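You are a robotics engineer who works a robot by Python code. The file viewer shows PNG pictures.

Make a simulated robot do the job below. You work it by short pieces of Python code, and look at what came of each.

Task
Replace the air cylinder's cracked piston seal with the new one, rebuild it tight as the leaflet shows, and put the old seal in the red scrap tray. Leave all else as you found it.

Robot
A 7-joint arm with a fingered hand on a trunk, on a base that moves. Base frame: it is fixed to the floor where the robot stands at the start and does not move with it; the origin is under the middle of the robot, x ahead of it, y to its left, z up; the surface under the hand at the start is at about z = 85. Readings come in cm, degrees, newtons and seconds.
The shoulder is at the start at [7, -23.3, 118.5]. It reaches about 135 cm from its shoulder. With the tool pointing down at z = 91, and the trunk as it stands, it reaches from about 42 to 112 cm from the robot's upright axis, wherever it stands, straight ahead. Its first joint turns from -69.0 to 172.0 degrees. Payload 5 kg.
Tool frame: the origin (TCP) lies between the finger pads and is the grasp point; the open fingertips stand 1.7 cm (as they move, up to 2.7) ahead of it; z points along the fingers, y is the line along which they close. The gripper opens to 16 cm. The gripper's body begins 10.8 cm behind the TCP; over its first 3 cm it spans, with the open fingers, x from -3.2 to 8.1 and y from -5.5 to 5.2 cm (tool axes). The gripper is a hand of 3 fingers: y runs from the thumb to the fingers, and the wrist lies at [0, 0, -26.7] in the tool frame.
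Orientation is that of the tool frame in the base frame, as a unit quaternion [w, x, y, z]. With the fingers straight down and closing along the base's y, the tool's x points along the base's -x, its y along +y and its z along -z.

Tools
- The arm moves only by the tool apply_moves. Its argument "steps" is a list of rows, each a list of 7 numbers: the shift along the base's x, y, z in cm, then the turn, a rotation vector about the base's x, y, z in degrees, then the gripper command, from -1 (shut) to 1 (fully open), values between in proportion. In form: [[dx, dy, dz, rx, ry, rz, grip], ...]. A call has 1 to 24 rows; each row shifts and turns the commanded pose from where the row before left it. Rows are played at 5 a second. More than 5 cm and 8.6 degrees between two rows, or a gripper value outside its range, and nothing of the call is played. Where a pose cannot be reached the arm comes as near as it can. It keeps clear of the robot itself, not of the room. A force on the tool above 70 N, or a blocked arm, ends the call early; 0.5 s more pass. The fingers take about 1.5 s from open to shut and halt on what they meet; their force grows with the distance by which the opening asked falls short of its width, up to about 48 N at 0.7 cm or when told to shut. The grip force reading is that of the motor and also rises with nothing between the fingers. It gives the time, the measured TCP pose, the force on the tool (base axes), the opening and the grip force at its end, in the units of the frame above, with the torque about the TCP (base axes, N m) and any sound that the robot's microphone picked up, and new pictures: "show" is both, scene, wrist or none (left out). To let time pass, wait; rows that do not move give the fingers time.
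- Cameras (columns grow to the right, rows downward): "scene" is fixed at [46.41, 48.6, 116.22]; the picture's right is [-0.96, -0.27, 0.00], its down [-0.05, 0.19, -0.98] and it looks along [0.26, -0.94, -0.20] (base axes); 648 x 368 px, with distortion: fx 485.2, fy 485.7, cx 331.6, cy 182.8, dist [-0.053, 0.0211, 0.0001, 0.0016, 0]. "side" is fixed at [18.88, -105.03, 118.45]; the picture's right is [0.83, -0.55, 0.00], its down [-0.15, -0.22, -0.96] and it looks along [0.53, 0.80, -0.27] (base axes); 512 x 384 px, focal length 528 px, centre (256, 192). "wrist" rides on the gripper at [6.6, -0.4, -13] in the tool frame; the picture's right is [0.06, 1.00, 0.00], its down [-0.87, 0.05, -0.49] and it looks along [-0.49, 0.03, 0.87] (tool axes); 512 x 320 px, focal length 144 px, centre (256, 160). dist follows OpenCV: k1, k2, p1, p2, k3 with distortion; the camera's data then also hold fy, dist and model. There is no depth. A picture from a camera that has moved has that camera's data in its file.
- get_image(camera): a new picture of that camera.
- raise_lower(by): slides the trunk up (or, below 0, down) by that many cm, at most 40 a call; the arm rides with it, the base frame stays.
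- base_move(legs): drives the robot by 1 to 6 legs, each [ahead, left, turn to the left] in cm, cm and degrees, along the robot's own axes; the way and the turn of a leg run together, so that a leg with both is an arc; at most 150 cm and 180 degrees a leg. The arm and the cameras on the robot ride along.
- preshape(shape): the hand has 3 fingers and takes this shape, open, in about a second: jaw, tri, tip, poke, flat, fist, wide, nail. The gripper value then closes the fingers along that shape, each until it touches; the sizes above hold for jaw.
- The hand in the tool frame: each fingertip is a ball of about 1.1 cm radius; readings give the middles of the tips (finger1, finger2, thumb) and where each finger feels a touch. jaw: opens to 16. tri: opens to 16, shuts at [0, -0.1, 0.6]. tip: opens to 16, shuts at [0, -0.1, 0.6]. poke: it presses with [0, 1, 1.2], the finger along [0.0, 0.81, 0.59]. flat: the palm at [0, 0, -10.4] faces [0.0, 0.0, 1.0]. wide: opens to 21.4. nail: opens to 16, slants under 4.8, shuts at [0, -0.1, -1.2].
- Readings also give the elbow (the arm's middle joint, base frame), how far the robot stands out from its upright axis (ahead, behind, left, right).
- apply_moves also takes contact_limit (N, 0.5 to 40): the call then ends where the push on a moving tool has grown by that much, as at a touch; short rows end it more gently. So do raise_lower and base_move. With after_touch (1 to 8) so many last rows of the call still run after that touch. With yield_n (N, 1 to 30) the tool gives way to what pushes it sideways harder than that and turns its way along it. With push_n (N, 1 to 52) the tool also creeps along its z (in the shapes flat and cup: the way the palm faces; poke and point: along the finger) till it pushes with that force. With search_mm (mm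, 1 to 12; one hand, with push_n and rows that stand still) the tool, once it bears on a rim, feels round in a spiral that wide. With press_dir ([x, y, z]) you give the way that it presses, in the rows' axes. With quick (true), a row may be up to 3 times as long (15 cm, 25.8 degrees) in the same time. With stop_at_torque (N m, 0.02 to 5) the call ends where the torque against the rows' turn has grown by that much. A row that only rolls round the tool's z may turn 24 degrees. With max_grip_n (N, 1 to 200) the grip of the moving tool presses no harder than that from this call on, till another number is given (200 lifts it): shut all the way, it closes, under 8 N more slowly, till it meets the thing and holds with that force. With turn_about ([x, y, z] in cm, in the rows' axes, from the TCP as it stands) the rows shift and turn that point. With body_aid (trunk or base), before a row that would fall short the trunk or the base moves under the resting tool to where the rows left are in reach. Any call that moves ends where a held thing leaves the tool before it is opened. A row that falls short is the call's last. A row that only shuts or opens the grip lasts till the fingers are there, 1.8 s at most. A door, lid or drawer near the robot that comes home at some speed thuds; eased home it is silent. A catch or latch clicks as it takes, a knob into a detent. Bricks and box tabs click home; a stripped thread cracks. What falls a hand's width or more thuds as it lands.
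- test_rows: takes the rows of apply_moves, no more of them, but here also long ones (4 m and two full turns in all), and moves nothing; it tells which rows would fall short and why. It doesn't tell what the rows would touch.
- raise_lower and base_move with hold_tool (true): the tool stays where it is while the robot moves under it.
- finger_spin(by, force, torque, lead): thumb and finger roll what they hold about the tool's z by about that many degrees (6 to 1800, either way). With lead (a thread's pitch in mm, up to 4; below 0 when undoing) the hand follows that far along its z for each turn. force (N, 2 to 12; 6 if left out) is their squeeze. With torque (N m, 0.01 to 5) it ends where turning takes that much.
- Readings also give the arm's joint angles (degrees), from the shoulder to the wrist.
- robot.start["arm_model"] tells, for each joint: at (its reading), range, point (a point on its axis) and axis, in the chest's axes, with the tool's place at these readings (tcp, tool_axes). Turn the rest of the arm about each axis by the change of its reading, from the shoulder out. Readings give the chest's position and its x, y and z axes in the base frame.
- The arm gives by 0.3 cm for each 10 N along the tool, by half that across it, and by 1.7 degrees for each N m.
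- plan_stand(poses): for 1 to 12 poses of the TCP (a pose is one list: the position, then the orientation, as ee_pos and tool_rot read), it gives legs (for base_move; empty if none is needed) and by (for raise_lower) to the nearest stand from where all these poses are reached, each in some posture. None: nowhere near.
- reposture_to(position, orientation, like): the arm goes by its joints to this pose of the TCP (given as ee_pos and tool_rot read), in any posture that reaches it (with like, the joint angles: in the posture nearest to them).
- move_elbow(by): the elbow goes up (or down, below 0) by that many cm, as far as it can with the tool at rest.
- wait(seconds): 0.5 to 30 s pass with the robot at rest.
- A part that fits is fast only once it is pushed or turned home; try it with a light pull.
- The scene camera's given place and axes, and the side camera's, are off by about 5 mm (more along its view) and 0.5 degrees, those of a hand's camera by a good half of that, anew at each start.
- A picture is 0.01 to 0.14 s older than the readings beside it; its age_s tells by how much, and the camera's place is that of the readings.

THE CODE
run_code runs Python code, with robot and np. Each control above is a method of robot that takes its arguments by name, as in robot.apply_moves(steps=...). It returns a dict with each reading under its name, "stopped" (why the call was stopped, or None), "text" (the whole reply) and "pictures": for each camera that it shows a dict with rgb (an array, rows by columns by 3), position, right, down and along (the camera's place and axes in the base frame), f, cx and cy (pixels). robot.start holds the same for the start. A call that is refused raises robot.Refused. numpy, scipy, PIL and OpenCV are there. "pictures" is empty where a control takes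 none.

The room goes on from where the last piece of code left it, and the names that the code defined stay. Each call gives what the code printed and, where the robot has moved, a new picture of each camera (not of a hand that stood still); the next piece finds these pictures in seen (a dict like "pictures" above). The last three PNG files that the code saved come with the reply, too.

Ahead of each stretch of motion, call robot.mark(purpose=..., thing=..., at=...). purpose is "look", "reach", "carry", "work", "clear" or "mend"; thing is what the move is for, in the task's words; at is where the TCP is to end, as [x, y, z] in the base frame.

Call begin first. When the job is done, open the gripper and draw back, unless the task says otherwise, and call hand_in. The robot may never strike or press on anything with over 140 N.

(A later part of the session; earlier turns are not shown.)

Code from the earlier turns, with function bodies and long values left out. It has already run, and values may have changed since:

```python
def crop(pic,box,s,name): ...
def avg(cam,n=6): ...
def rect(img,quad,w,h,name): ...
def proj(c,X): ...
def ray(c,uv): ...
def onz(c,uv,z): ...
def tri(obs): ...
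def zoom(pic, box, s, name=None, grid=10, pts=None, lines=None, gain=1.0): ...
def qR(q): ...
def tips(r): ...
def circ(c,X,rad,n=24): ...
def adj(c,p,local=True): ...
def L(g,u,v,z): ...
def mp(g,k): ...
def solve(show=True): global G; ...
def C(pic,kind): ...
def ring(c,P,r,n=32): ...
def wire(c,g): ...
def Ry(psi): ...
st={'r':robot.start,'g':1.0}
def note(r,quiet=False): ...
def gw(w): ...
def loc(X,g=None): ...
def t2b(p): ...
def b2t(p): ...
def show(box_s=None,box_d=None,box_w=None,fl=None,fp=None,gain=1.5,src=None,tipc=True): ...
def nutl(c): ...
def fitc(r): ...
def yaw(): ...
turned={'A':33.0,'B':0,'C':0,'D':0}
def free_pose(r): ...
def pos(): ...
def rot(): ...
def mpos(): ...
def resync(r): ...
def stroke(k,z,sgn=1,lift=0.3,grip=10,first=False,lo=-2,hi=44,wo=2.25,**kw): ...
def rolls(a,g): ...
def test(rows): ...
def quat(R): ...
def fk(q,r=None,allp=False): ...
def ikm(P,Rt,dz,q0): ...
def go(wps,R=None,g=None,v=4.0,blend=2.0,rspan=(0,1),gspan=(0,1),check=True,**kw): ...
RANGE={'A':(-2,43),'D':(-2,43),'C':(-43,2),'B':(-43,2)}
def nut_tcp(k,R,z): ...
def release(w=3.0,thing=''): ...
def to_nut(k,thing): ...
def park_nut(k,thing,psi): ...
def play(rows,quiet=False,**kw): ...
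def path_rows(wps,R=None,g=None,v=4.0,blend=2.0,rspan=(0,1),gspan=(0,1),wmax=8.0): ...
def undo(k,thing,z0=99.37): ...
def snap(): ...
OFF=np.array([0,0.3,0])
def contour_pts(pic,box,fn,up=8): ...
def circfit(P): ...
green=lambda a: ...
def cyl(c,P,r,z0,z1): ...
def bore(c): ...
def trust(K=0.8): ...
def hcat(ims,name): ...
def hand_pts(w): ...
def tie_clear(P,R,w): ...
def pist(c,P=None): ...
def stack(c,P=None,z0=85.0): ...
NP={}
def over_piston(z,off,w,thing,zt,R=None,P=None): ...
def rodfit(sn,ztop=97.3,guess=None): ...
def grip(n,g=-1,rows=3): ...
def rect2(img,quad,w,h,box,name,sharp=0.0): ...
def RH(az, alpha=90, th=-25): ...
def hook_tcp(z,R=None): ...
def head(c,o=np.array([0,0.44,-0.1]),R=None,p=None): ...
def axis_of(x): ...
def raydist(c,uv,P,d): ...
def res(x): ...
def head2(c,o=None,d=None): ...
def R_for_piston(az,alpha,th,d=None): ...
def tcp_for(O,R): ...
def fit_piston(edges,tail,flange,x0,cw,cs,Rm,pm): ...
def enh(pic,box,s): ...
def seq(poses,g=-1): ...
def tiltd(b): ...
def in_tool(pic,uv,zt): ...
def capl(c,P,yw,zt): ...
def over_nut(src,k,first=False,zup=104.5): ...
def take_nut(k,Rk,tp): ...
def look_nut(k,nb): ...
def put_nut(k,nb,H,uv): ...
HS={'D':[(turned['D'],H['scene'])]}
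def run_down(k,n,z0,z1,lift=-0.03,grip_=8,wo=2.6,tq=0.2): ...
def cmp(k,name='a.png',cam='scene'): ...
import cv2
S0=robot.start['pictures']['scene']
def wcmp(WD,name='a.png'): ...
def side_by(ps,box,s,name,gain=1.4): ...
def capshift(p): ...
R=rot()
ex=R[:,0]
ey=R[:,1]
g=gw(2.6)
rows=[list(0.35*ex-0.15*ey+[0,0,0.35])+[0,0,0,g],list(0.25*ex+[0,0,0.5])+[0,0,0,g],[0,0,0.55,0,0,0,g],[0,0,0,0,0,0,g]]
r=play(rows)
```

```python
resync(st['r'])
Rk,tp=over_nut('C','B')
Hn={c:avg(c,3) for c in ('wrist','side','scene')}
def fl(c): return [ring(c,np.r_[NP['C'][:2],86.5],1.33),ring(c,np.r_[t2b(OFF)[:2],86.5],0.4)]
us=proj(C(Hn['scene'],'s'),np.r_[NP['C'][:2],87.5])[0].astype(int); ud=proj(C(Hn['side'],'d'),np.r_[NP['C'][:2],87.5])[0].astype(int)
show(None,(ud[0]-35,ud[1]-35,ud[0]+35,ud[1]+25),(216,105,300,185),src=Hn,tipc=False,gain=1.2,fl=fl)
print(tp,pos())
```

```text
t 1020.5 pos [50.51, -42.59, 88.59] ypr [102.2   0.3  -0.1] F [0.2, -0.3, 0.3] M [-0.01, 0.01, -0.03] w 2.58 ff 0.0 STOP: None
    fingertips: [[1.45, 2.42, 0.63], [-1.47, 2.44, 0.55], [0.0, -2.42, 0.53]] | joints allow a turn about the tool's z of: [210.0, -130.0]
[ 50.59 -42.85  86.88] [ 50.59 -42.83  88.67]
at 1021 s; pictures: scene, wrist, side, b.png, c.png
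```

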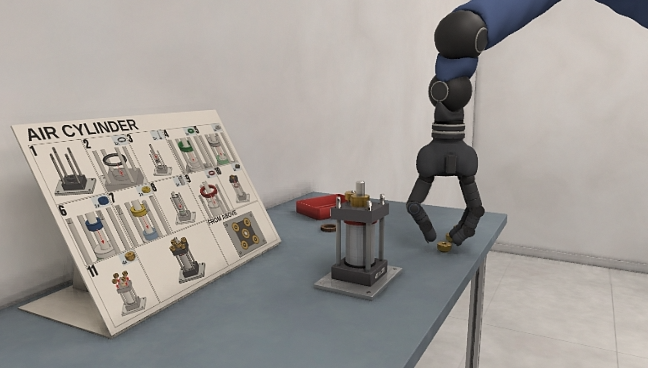

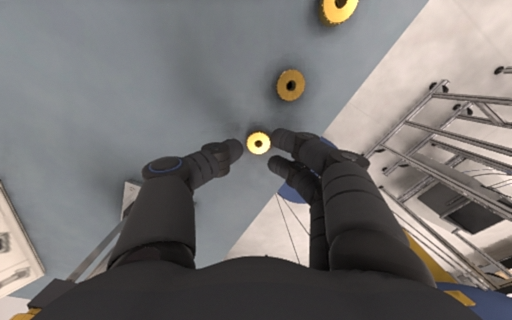

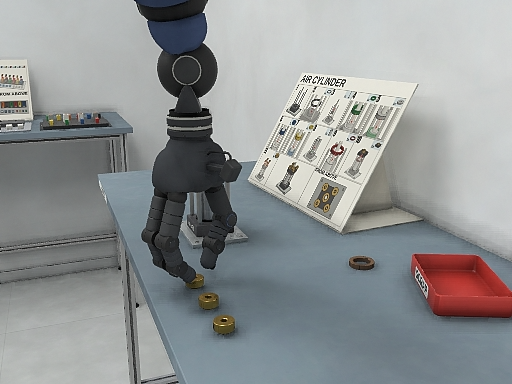

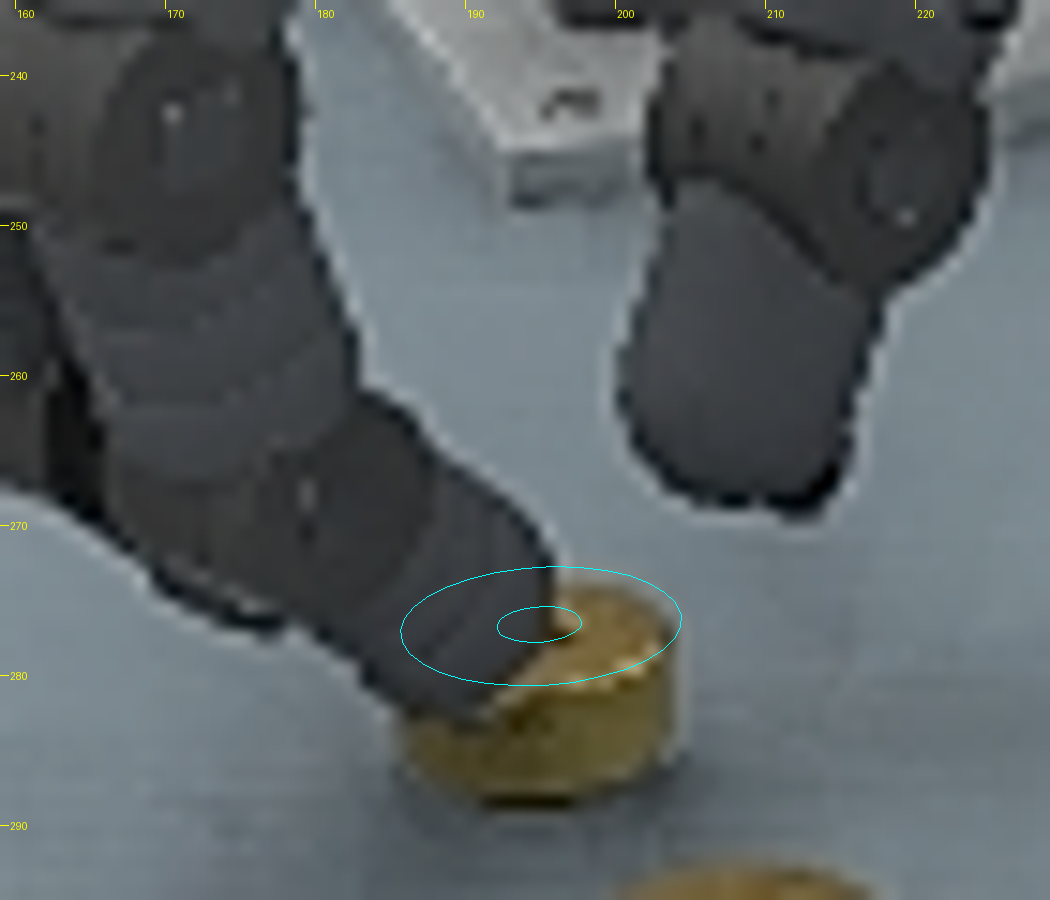

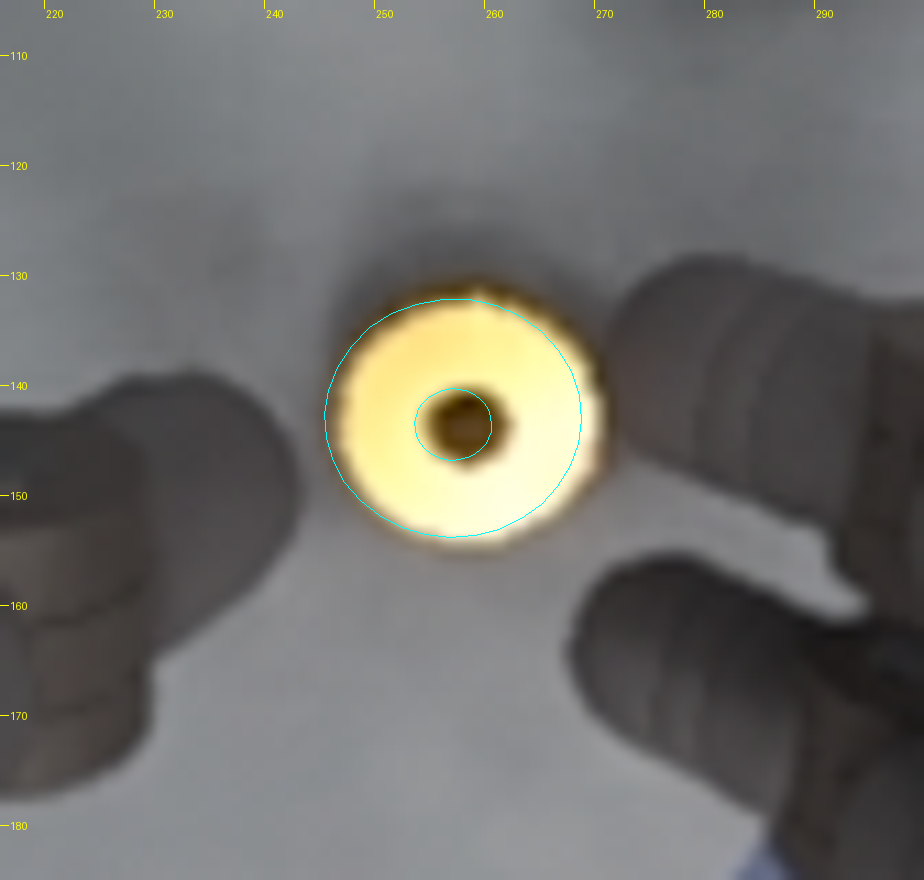

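```python
nb=take_nut('B',Rk,tp+0.08*Rk[:,1])
print('nb',nb)
H=look_nut('B',nb)
```

```text
t 1021.9 pos [50.51, -42.93, 86.93] ypr [102.1   0.3  -0.1] F [0.1, 0.9, -0.2] M [0.0, 0.0, -0.01] w 2.58 ff 0.0 STOP: None
    fingertips: [[1.45, 2.42, 0.63], [-1.47, 2.44, 0.55], [0.0, -2.42, 0.53]] | joints allow a turn about the tool's z of: [210.0, -130.0]
t 1023.2 pos [50.51, -42.93, 86.92] ypr [102.1   0.3  -0.1] F [0.0, 0.1, -0.3] M [-0.01, -0.01, 0.0] w 1.47 ff 6.1 STOP: None
    mean force: [0.15, -0.04, 0.04] | fingertips: [[1.55, 1.85, 0.61], [-1.47, 1.9, 0.68], [0.04, -1.92, 0.53]] | touch: [[0.82, 1.35, 0.66], [-1.02, 1.3, 0.7], [-0.17, -0.89, 0.48]] | joints allow a turn about the tool's z of: [210.0, -130.0]
t 1023.9 pos [50.5, -42.93, 86.92] ypr [102.1   0.3  -0.1] F [0.2, -0.2, 0.3] M [0.01, 0.02, -0.04] w 1.44 ff 6.4 STOP: None
    mean force: [-0.03, -0.1, 0.12] | fingertips: [[1.55, 1.85, 0.61], [-1.47, 1.9, 0.68], [0.04, -1.92, 0.53]] | touch: [[0.85, 1.26, 0.55], [-0.99, 1.15, 0.71], [-0.06, -0.91, 0.52]] | joints allow a turn about the tool's z of: [210.0, -130.0]
touch circle: tool [-0.02  0.35] r 1.26 base [ 50.16 -42.97  86.3 ]
t 1027.7 pos [61.41, -21.55, 101.66] ypr [102.2  -0.2   0.1] F [-0.1, 0.8, -0.4] M [0.02, -0.02, 0.02] w 1.47 ff 8.0 STOP: None
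    fingertips: [[1.51, 1.69, 0.58], [-1.47, 1.9, 0.68], [-0.02, -1.81, 0.46]] | touch: [[0.86, 1.22, 0.61], [-1.05, 1.24, 0.67], [-0.07, -0.9, 0.48]] | joints allow a turn about the tool's z of: [190.0, -150.0]
t 1028.2 pos [61.38, -21.55, 101.71] ypr [102.2  -0.2   0.1] F [0.6, 0.2, -0.4] M [0.02, 0.02, -0.01] w 1.47 ff 7.8 STOP: None
    mean force: [-0.14, -0.32, -0.61] | fingertips: [[1.51, 1.69, 0.58], [-1.47, 1.9, 0.68], [-0.02, -1.81, 0.46]] | touch: [[0.78, 1.18, 0.6], [-0.93, 1.21, 0.58], [-0.07, -0.95, 0.46]]
nb 1.9200000000000017
at 1028 s; pictures: scene, wrist, side, a.png, b.png, c.png
```

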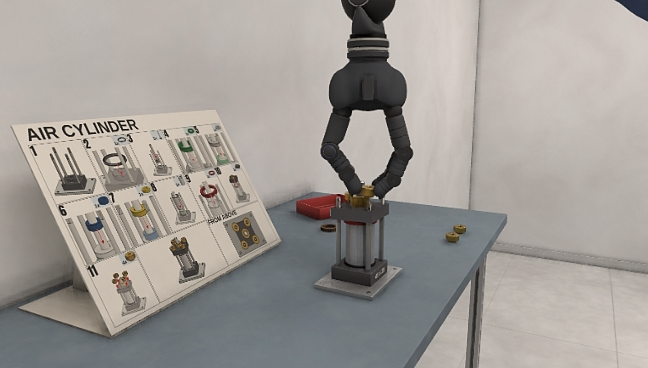

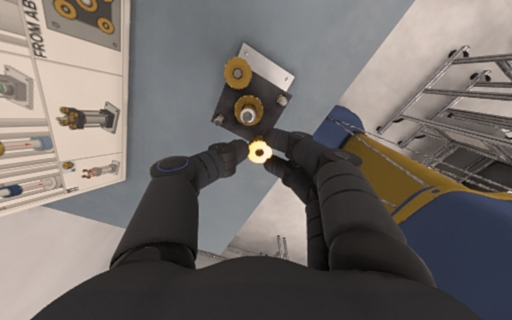

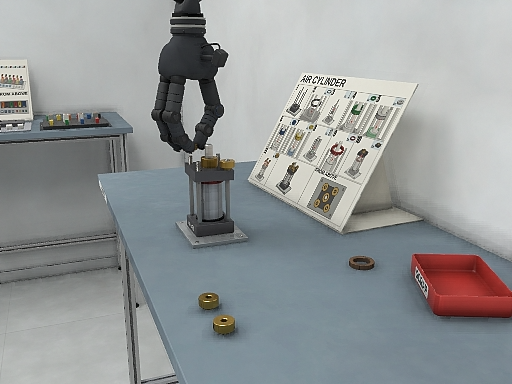

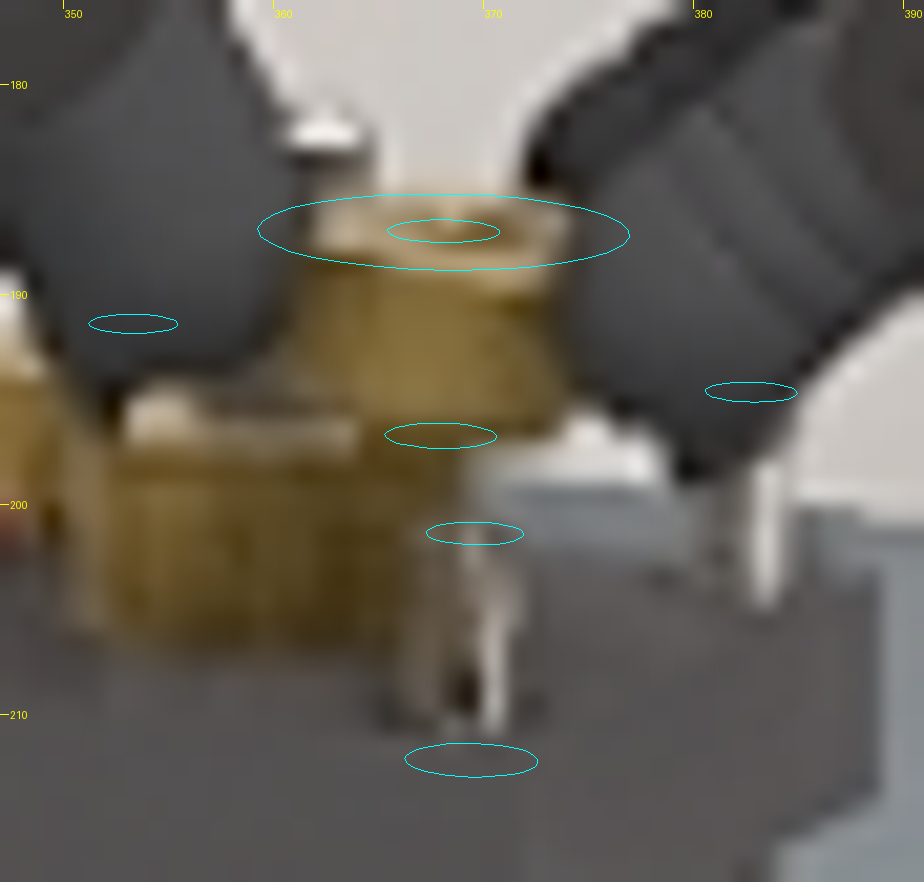

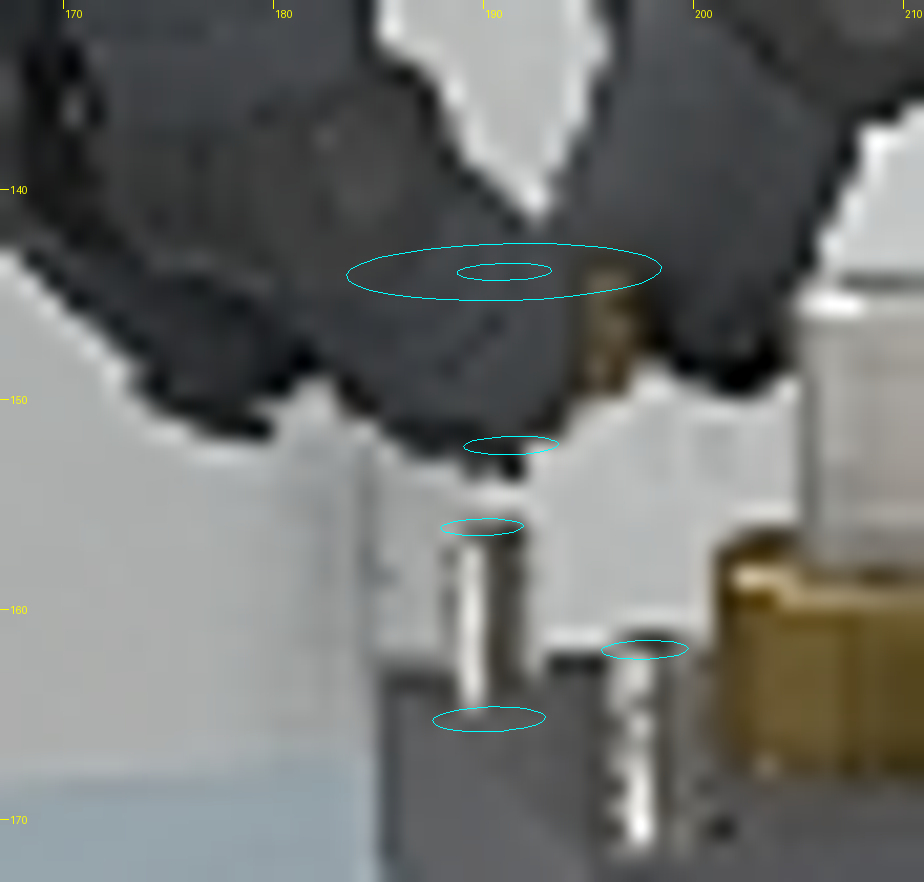

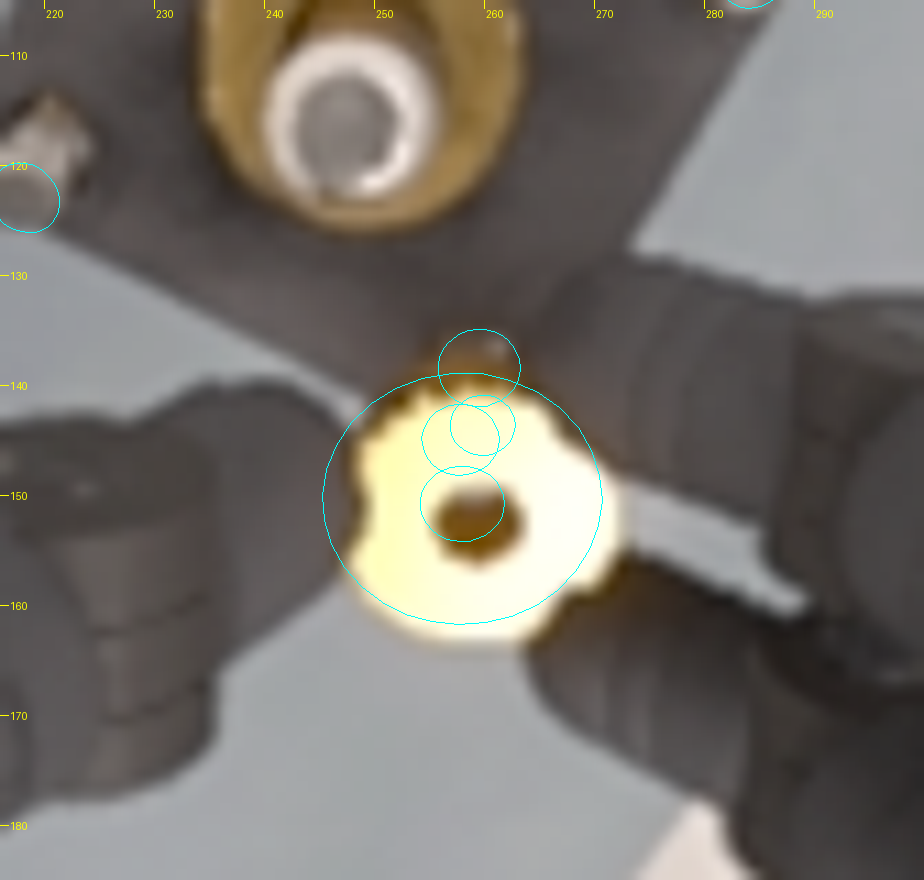

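```python
q=put_nut('B',nb,H,(259.5,152.0))
H=look_nut('B',nb)
```

```text
nut in tool [-0.19  0.39  0.42]
shift [-0.12 -0.11 -0.25]
t 1029.6 pos [61.1, -21.63, 100.92] ypr [102.2  -0.2   0.1] F [1.7, 0.2, 0.0] M [-0.01, 0.01, 0.03] w 1.49 ff 8.0 STOP: stopped in row 5: the force on the tool changed by as much as was asked; the commanded pose now lies on the row's line, as far along as the tool got
    fingertips: [[1.51, 1.69, 0.58], [-1.47, 1.9, 0.68], [-0.02, -1.81, 0.46]] | touch: [[0.81, 1.14, 0.51], [-1.08, 1.2, 0.61], [-0.15, -0.97, 0.46]] | joints allow a turn about the tool's z of: [190.0, -150.0] | stopped in row 5: the force on the tool changed by as much as was asked; the commanded pose now lies on the row's line, as far along as the tool got
nut bottom 99.0
at 1030 s; pictures: scene, wrist, side, a.png, b.png, c.png
```

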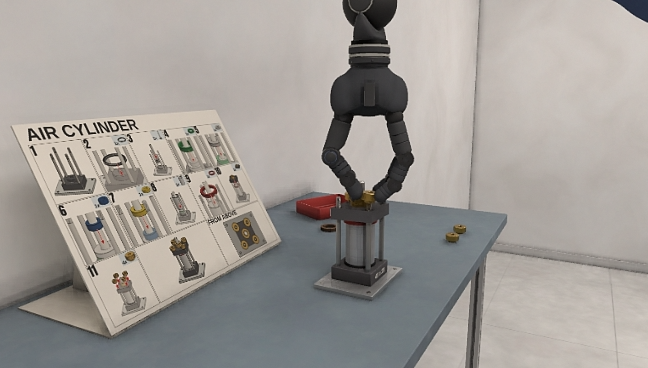

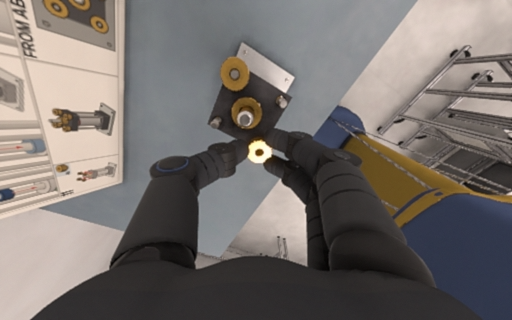

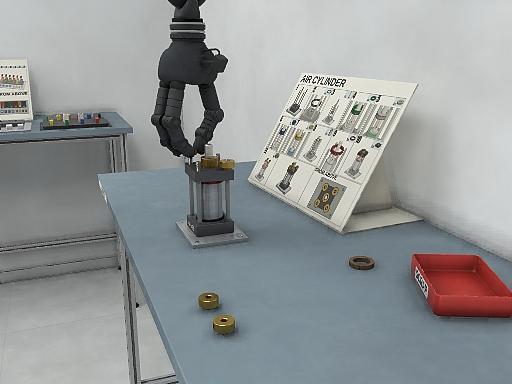

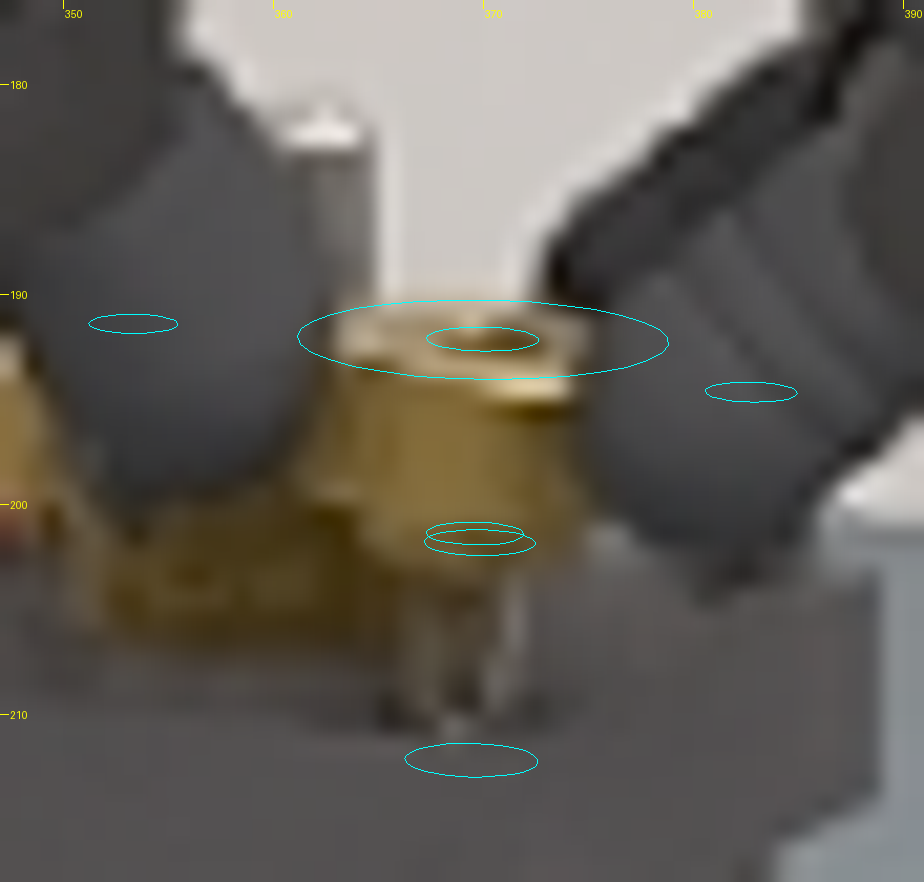

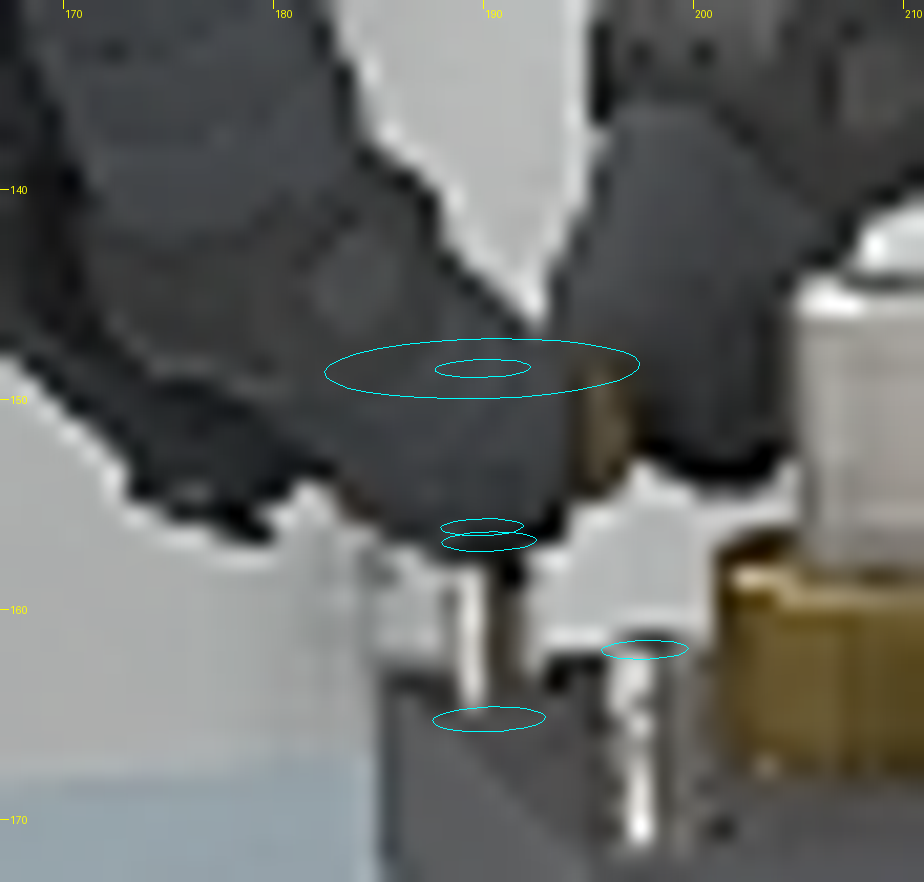

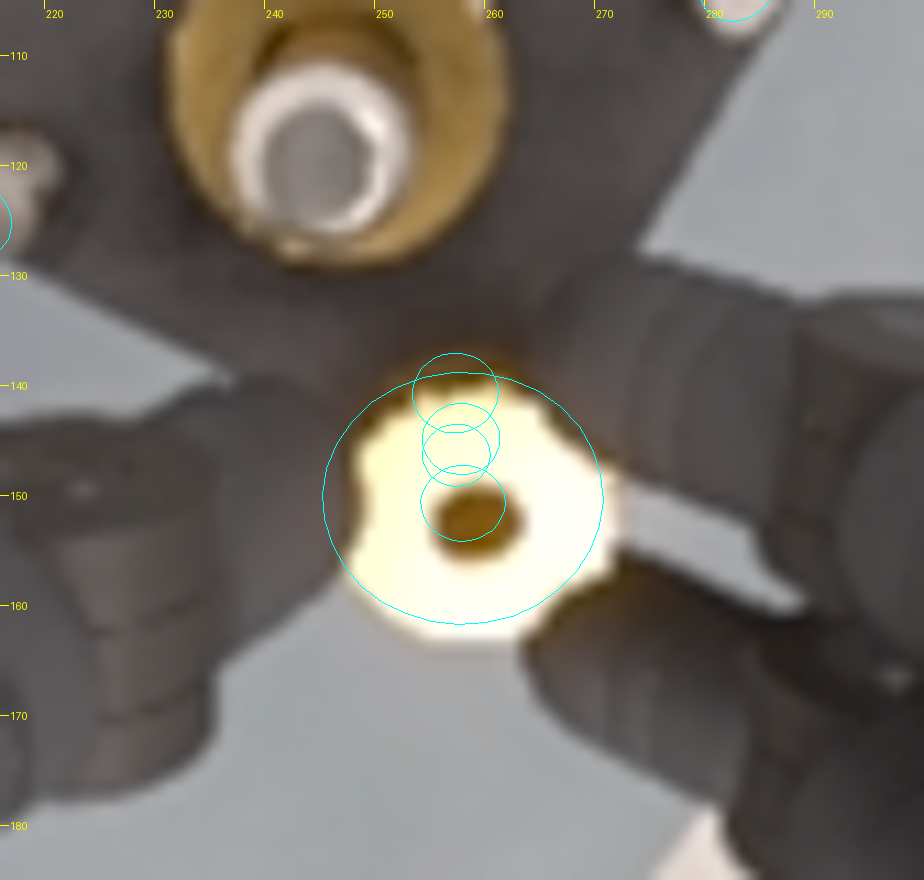

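```python
r=play([[0.14,0.02,-0.1,0,0,0,-1]]+[[0,0,-0.27,0,0,0,-1]]*5,contact_limit=3)
print('nut bottom',mpos()[2]-nb, t2b([q[0],q[1],0]))
H=look_nut('B',nb)
```

```text
t 1031.5 pos [61.24, -21.8, 99.9] ypr [102.2  -0.2   0.1] F [-0.5, 0.2, 0.8] M [0.0, 0.03, -0.02] w 1.51 ff 7.7 STOP: stopped in row 6: the force on the tool changed by as much as was asked; the commanded pose now lies on the row's line, as far along as the tool got
    fingertips: [[1.51, 1.69, 0.58], [-1.57, 1.89, 0.61], [-0.09, -1.89, 0.44]] | touch: [[0.77, 1.19, 0.61], [-1.05, 1.26, 0.57], [-0.16, -0.88, 0.48]] | joints allow a turn about the tool's z of: [190.0, -150.0] | stopped in row 6: the force on the tool changed by as much as was asked; the commanded pose now lies on the row's line, as far along as the tool got
nut bottom 97.98 [ 60.82 -21.69  99.9 ]
at 1032 s; pictures: scene, wrist, side, a.png, b.png, c.png
```

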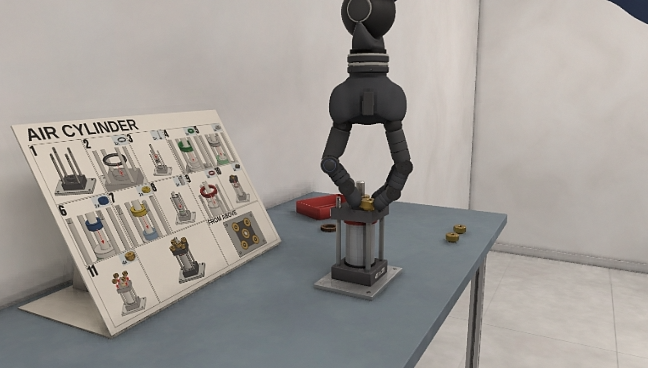

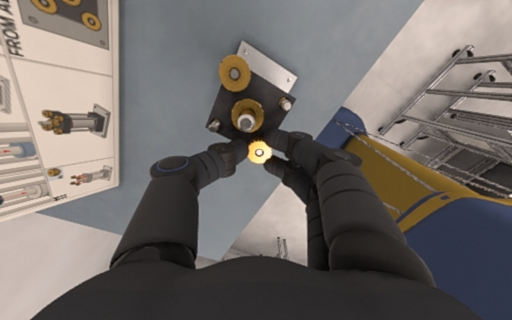

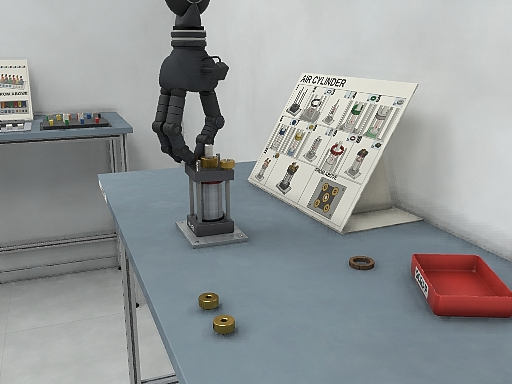

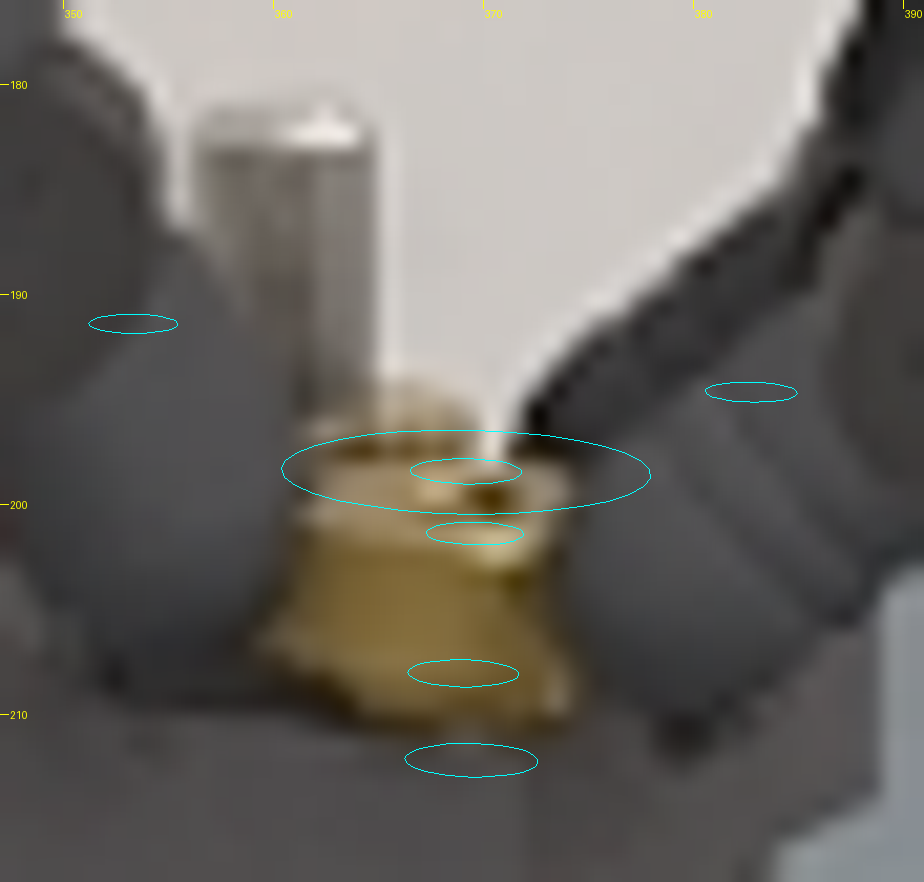

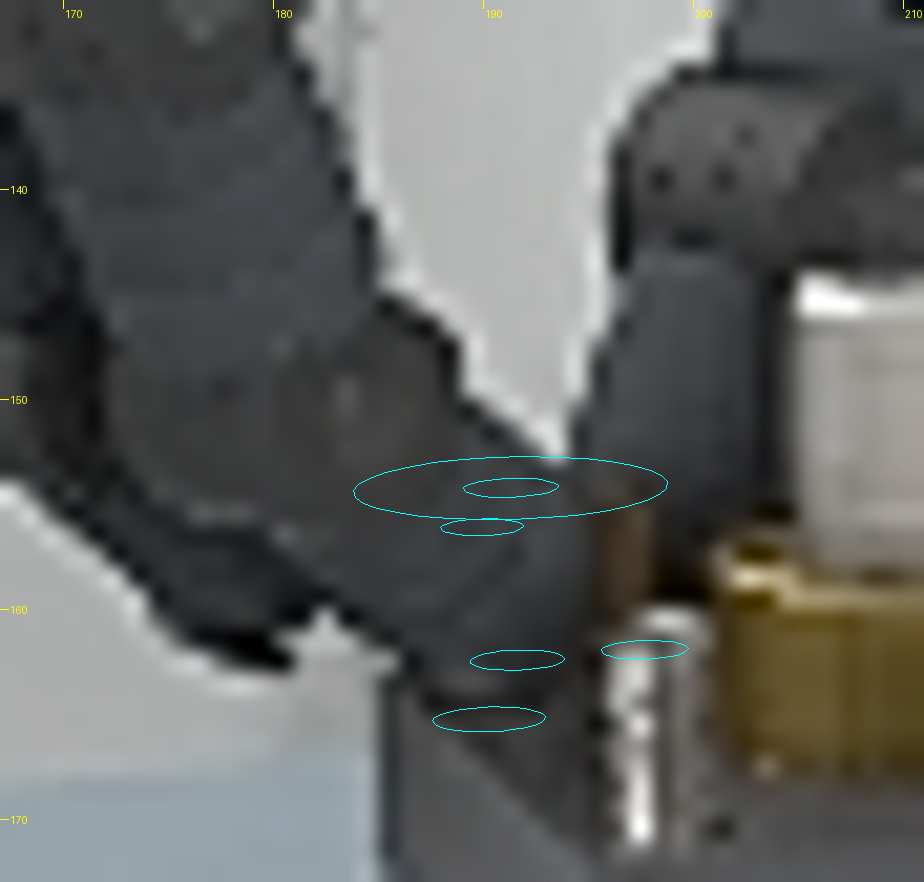

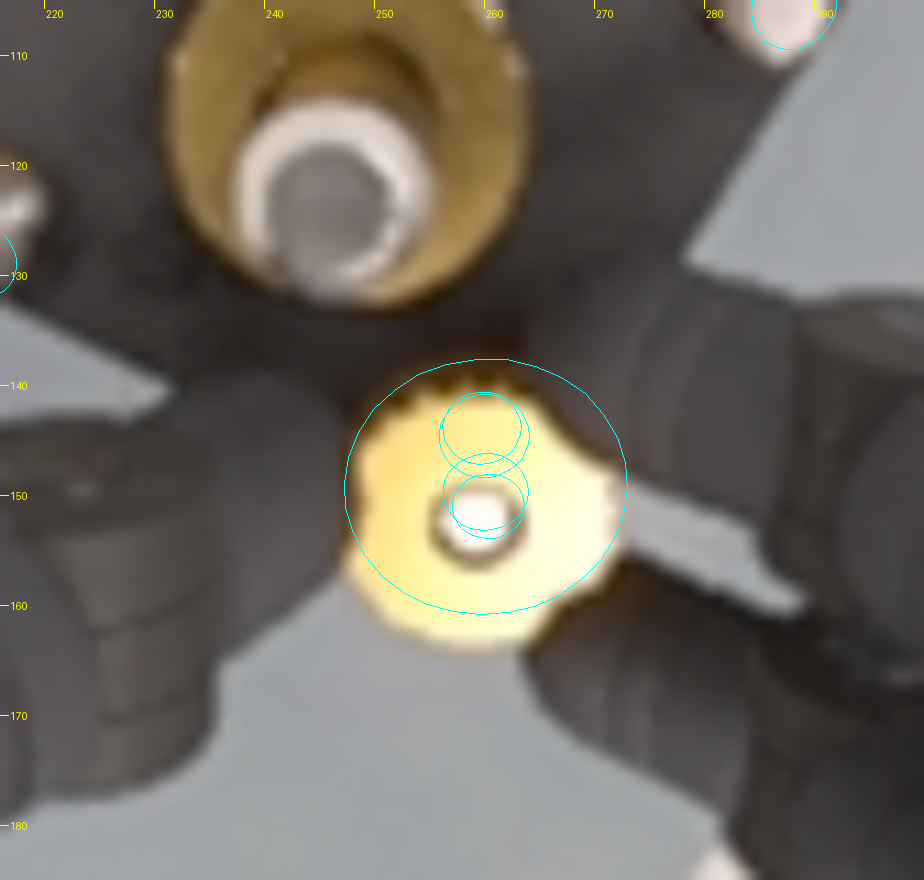

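```python
def run_down(k,n,z0,z1,lift=-0.03,grip_=8,wo=2.6,tq=0.2,mz=0.13):
    lo,hi=RANGE[k]
    for i in range(n):
        r=stroke(k,z0+(z1-z0)*i/max(1,n-1),sgn=-1,lift=lift,grip=grip_,lo=lo,hi=hi,wo=wo,stop_at_torque=tq)
        f=r['fingertips']; print('      tips y',f[0][1],f[1][1],f[2][1])
        if 'heard' in r['text']: print([l for l in r['text'].split('\n') if 'heard' in l])
        if r['stopped'] or r['torque'][2]>mz or min(f[0][1],f[1][1])<1.0 or np.linalg.norm(r['force'])>8: break
    return r
HS['B']=[(0,H['scene'])]
robot.mark(purpose='work',thing='brass nut on tie rod',at=[61.1,-21.5,99.4])
r=stroke('B',99.7,sgn=-1,lift=-0.1,grip=8,first=True,lo=-43,hi=2,wo=2.55,stop_at_torque=0.2)
r=run_down('B',8,99.68,99.62,lift=-0.05)
HS['B'].append((turned['B'],avg('scene',6)))
sv=HS['B']; HS['B']=[(0,S0)]+sv[-3:]; cmp('B'); HS['B']=sv
print([capshift(p)[0] for t,p in HS['B']])
```

```text
B t 1032.7 turned -23 c [ 60.89 -21.79  99.72] yaw -43.0 F [-0.9, -0.2, 1.2] Mz 0.02 w 1.51 ff 4.8 tz [0.47, 0.56, 0.53]  
B t 1036.8 turned -68 c [ 60.85 -21.63  99.58] yaw -43.0 F [2.1, 0.7, -0.2] Mz -0.01 w 1.15 ff 8.6 tz [0.59, 0.47, 0.49]  
      tips y 1.4 1.44 -1.72
B t 1041.0 turned -113 c [ 60.85 -21.57  99.6 ] yaw -43.1 F [1.2, 1.5, 2.1] Mz 0.02 w 1.34 ff 7.9 tz [0.73, 0.6, 0.52]  
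      tips y 1.86 1.62 -1.9
B t 1044.8 turned -158 c [ 60.84 -21.55  99.6 ] yaw -43.0 F [2.9, 0.0, 0.4] Mz 0.04 w 1.73 ff 8.3 tz [0.62, 0.53, 0.42]  
      tips y 1.85 1.62 -1.85
B t 1048.4 turned -202 c [ 60.84 -21.55  99.59] yaw -42.9 F [2.3, 0.7, 0.0] Mz 0.02 w 1.43 ff 7.6 tz [0.56, 0.51, 0.41]  
      tips y 1.61 1.51 -1.75
B t 1052.2 turned -248 c [ 60.81 -21.54  99.61] yaw -43.1 F [1.9, -2.2, 2.6] Mz 0.04 w 1.06 ff 7.9 tz [0.58, 0.53, 0.43]  
      tips y 1.31 1.23 -1.75
B t 1056.0 turned -293 c [ 60.82 -21.56  99.61] yaw -43.0 F [0.9, 0.4, 0.5] Mz 0.02 w 1.38 ff 7.0 tz [0.51, 0.52, 0.43]  
      tips y 1.39 1.37 -1.75
B t 1059.9 turned -338 c [ 60.79 -21.52  99.53] yaw -43.0 F [7.8, -2.2, 10.6] Mz 0.03 w 1.1 ff 7.9 tz []  
      tips y 1.53 1.17 -1.56
[[array([0.03, 0.52]), array([-0.3 , -0.45])], [array([0.04, 0.51]), array([-0.15, -0.36])]]
at 1063 s; pictures: scene, wrist, side, a.png
```

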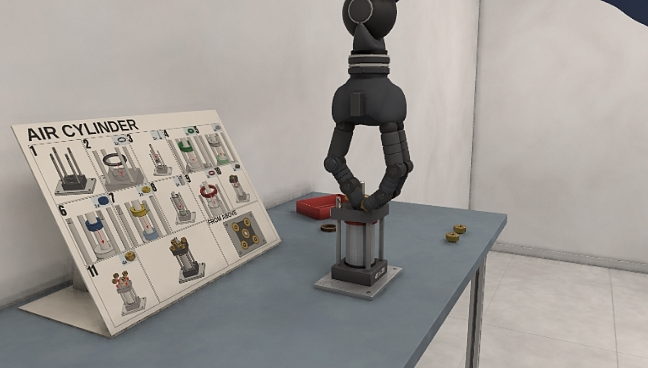

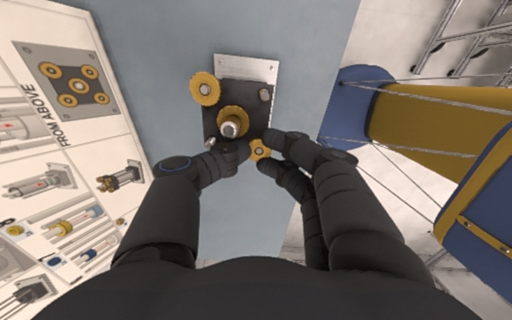

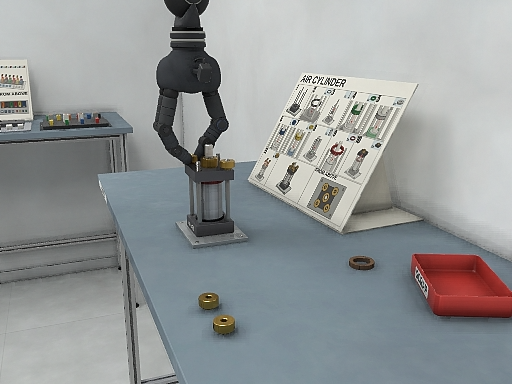

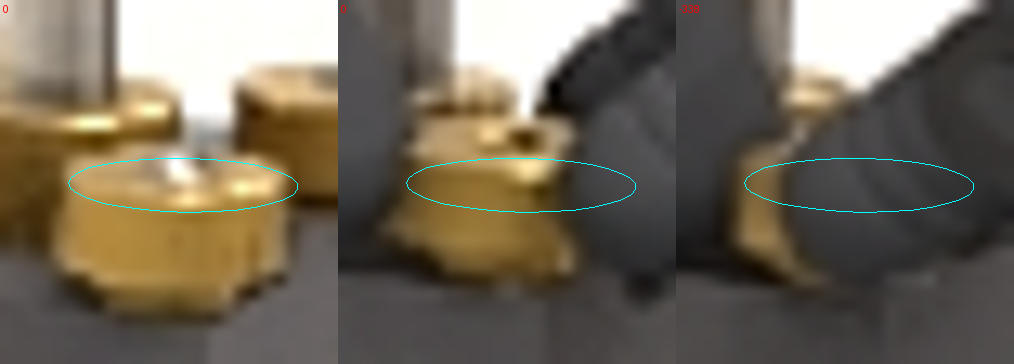

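```python
print(st['r']['text'])
r=note(robot.wait(seconds=0.5))
H=look_nut('B',nb)
```

```text
time: 1059.9
ee_pos: [61.12, -21.5, 99.69]
tool_rot: [0.002, -0.64, 0.769, 0.002]
force: [7.8, -2.2, 10.6]
torque: [-0.37, -0.68, 0.03]
gripper_width: 1.1
finger_force: 7.9
shape: tip
fingertips: [[1.55, 1.53, 0.5], [-1.53, 1.17, 0.53], [0.0, -1.56, 0.51]]
joint angles: [-43.5, 140.5, 51.9, 126.5, -65.1, 24.2, 1.1]
elbow: [39.89, -56.78, 149.89]
joints allow a turn about the tool's z of: [170.0, -170.0]
trunk travel left (down, up): [-57.6, 36.4]
robot x, y, heading: [0.0, 0.06, -0.2]
stands out: [68.6, 28.0, 28.0, 67.0]
chest position: [0.44, -0.46, 118.67]
chest axes: [[1.0, 0.0, -0.0041], [0.0, 1.0, 0.0039], [0.0041, -0.0039, 1.0]]
t 1063.4 pos [61.11, -21.49, 99.7] ypr [79.4 -0.3  0. ] F [5.4, -0.9, 0.7] M [0.0, -0.01, -0.02] w 1.01 ff 8.1 STOP: None
    mean force: [5.39, -0.28, 0.79] | fingertips: [[1.49, 1.39, 0.52], [-1.49, 1.04, 0.51], [0.0, -1.56, 0.51]] | touch: [[1.06, 0.98, 0.5], [-1.0, 0.98, 0.49], [0.02, -1.04, 0.46]]
at 1063 s; pictures: scene, wrist, side, a.png, b.png, c.png
```

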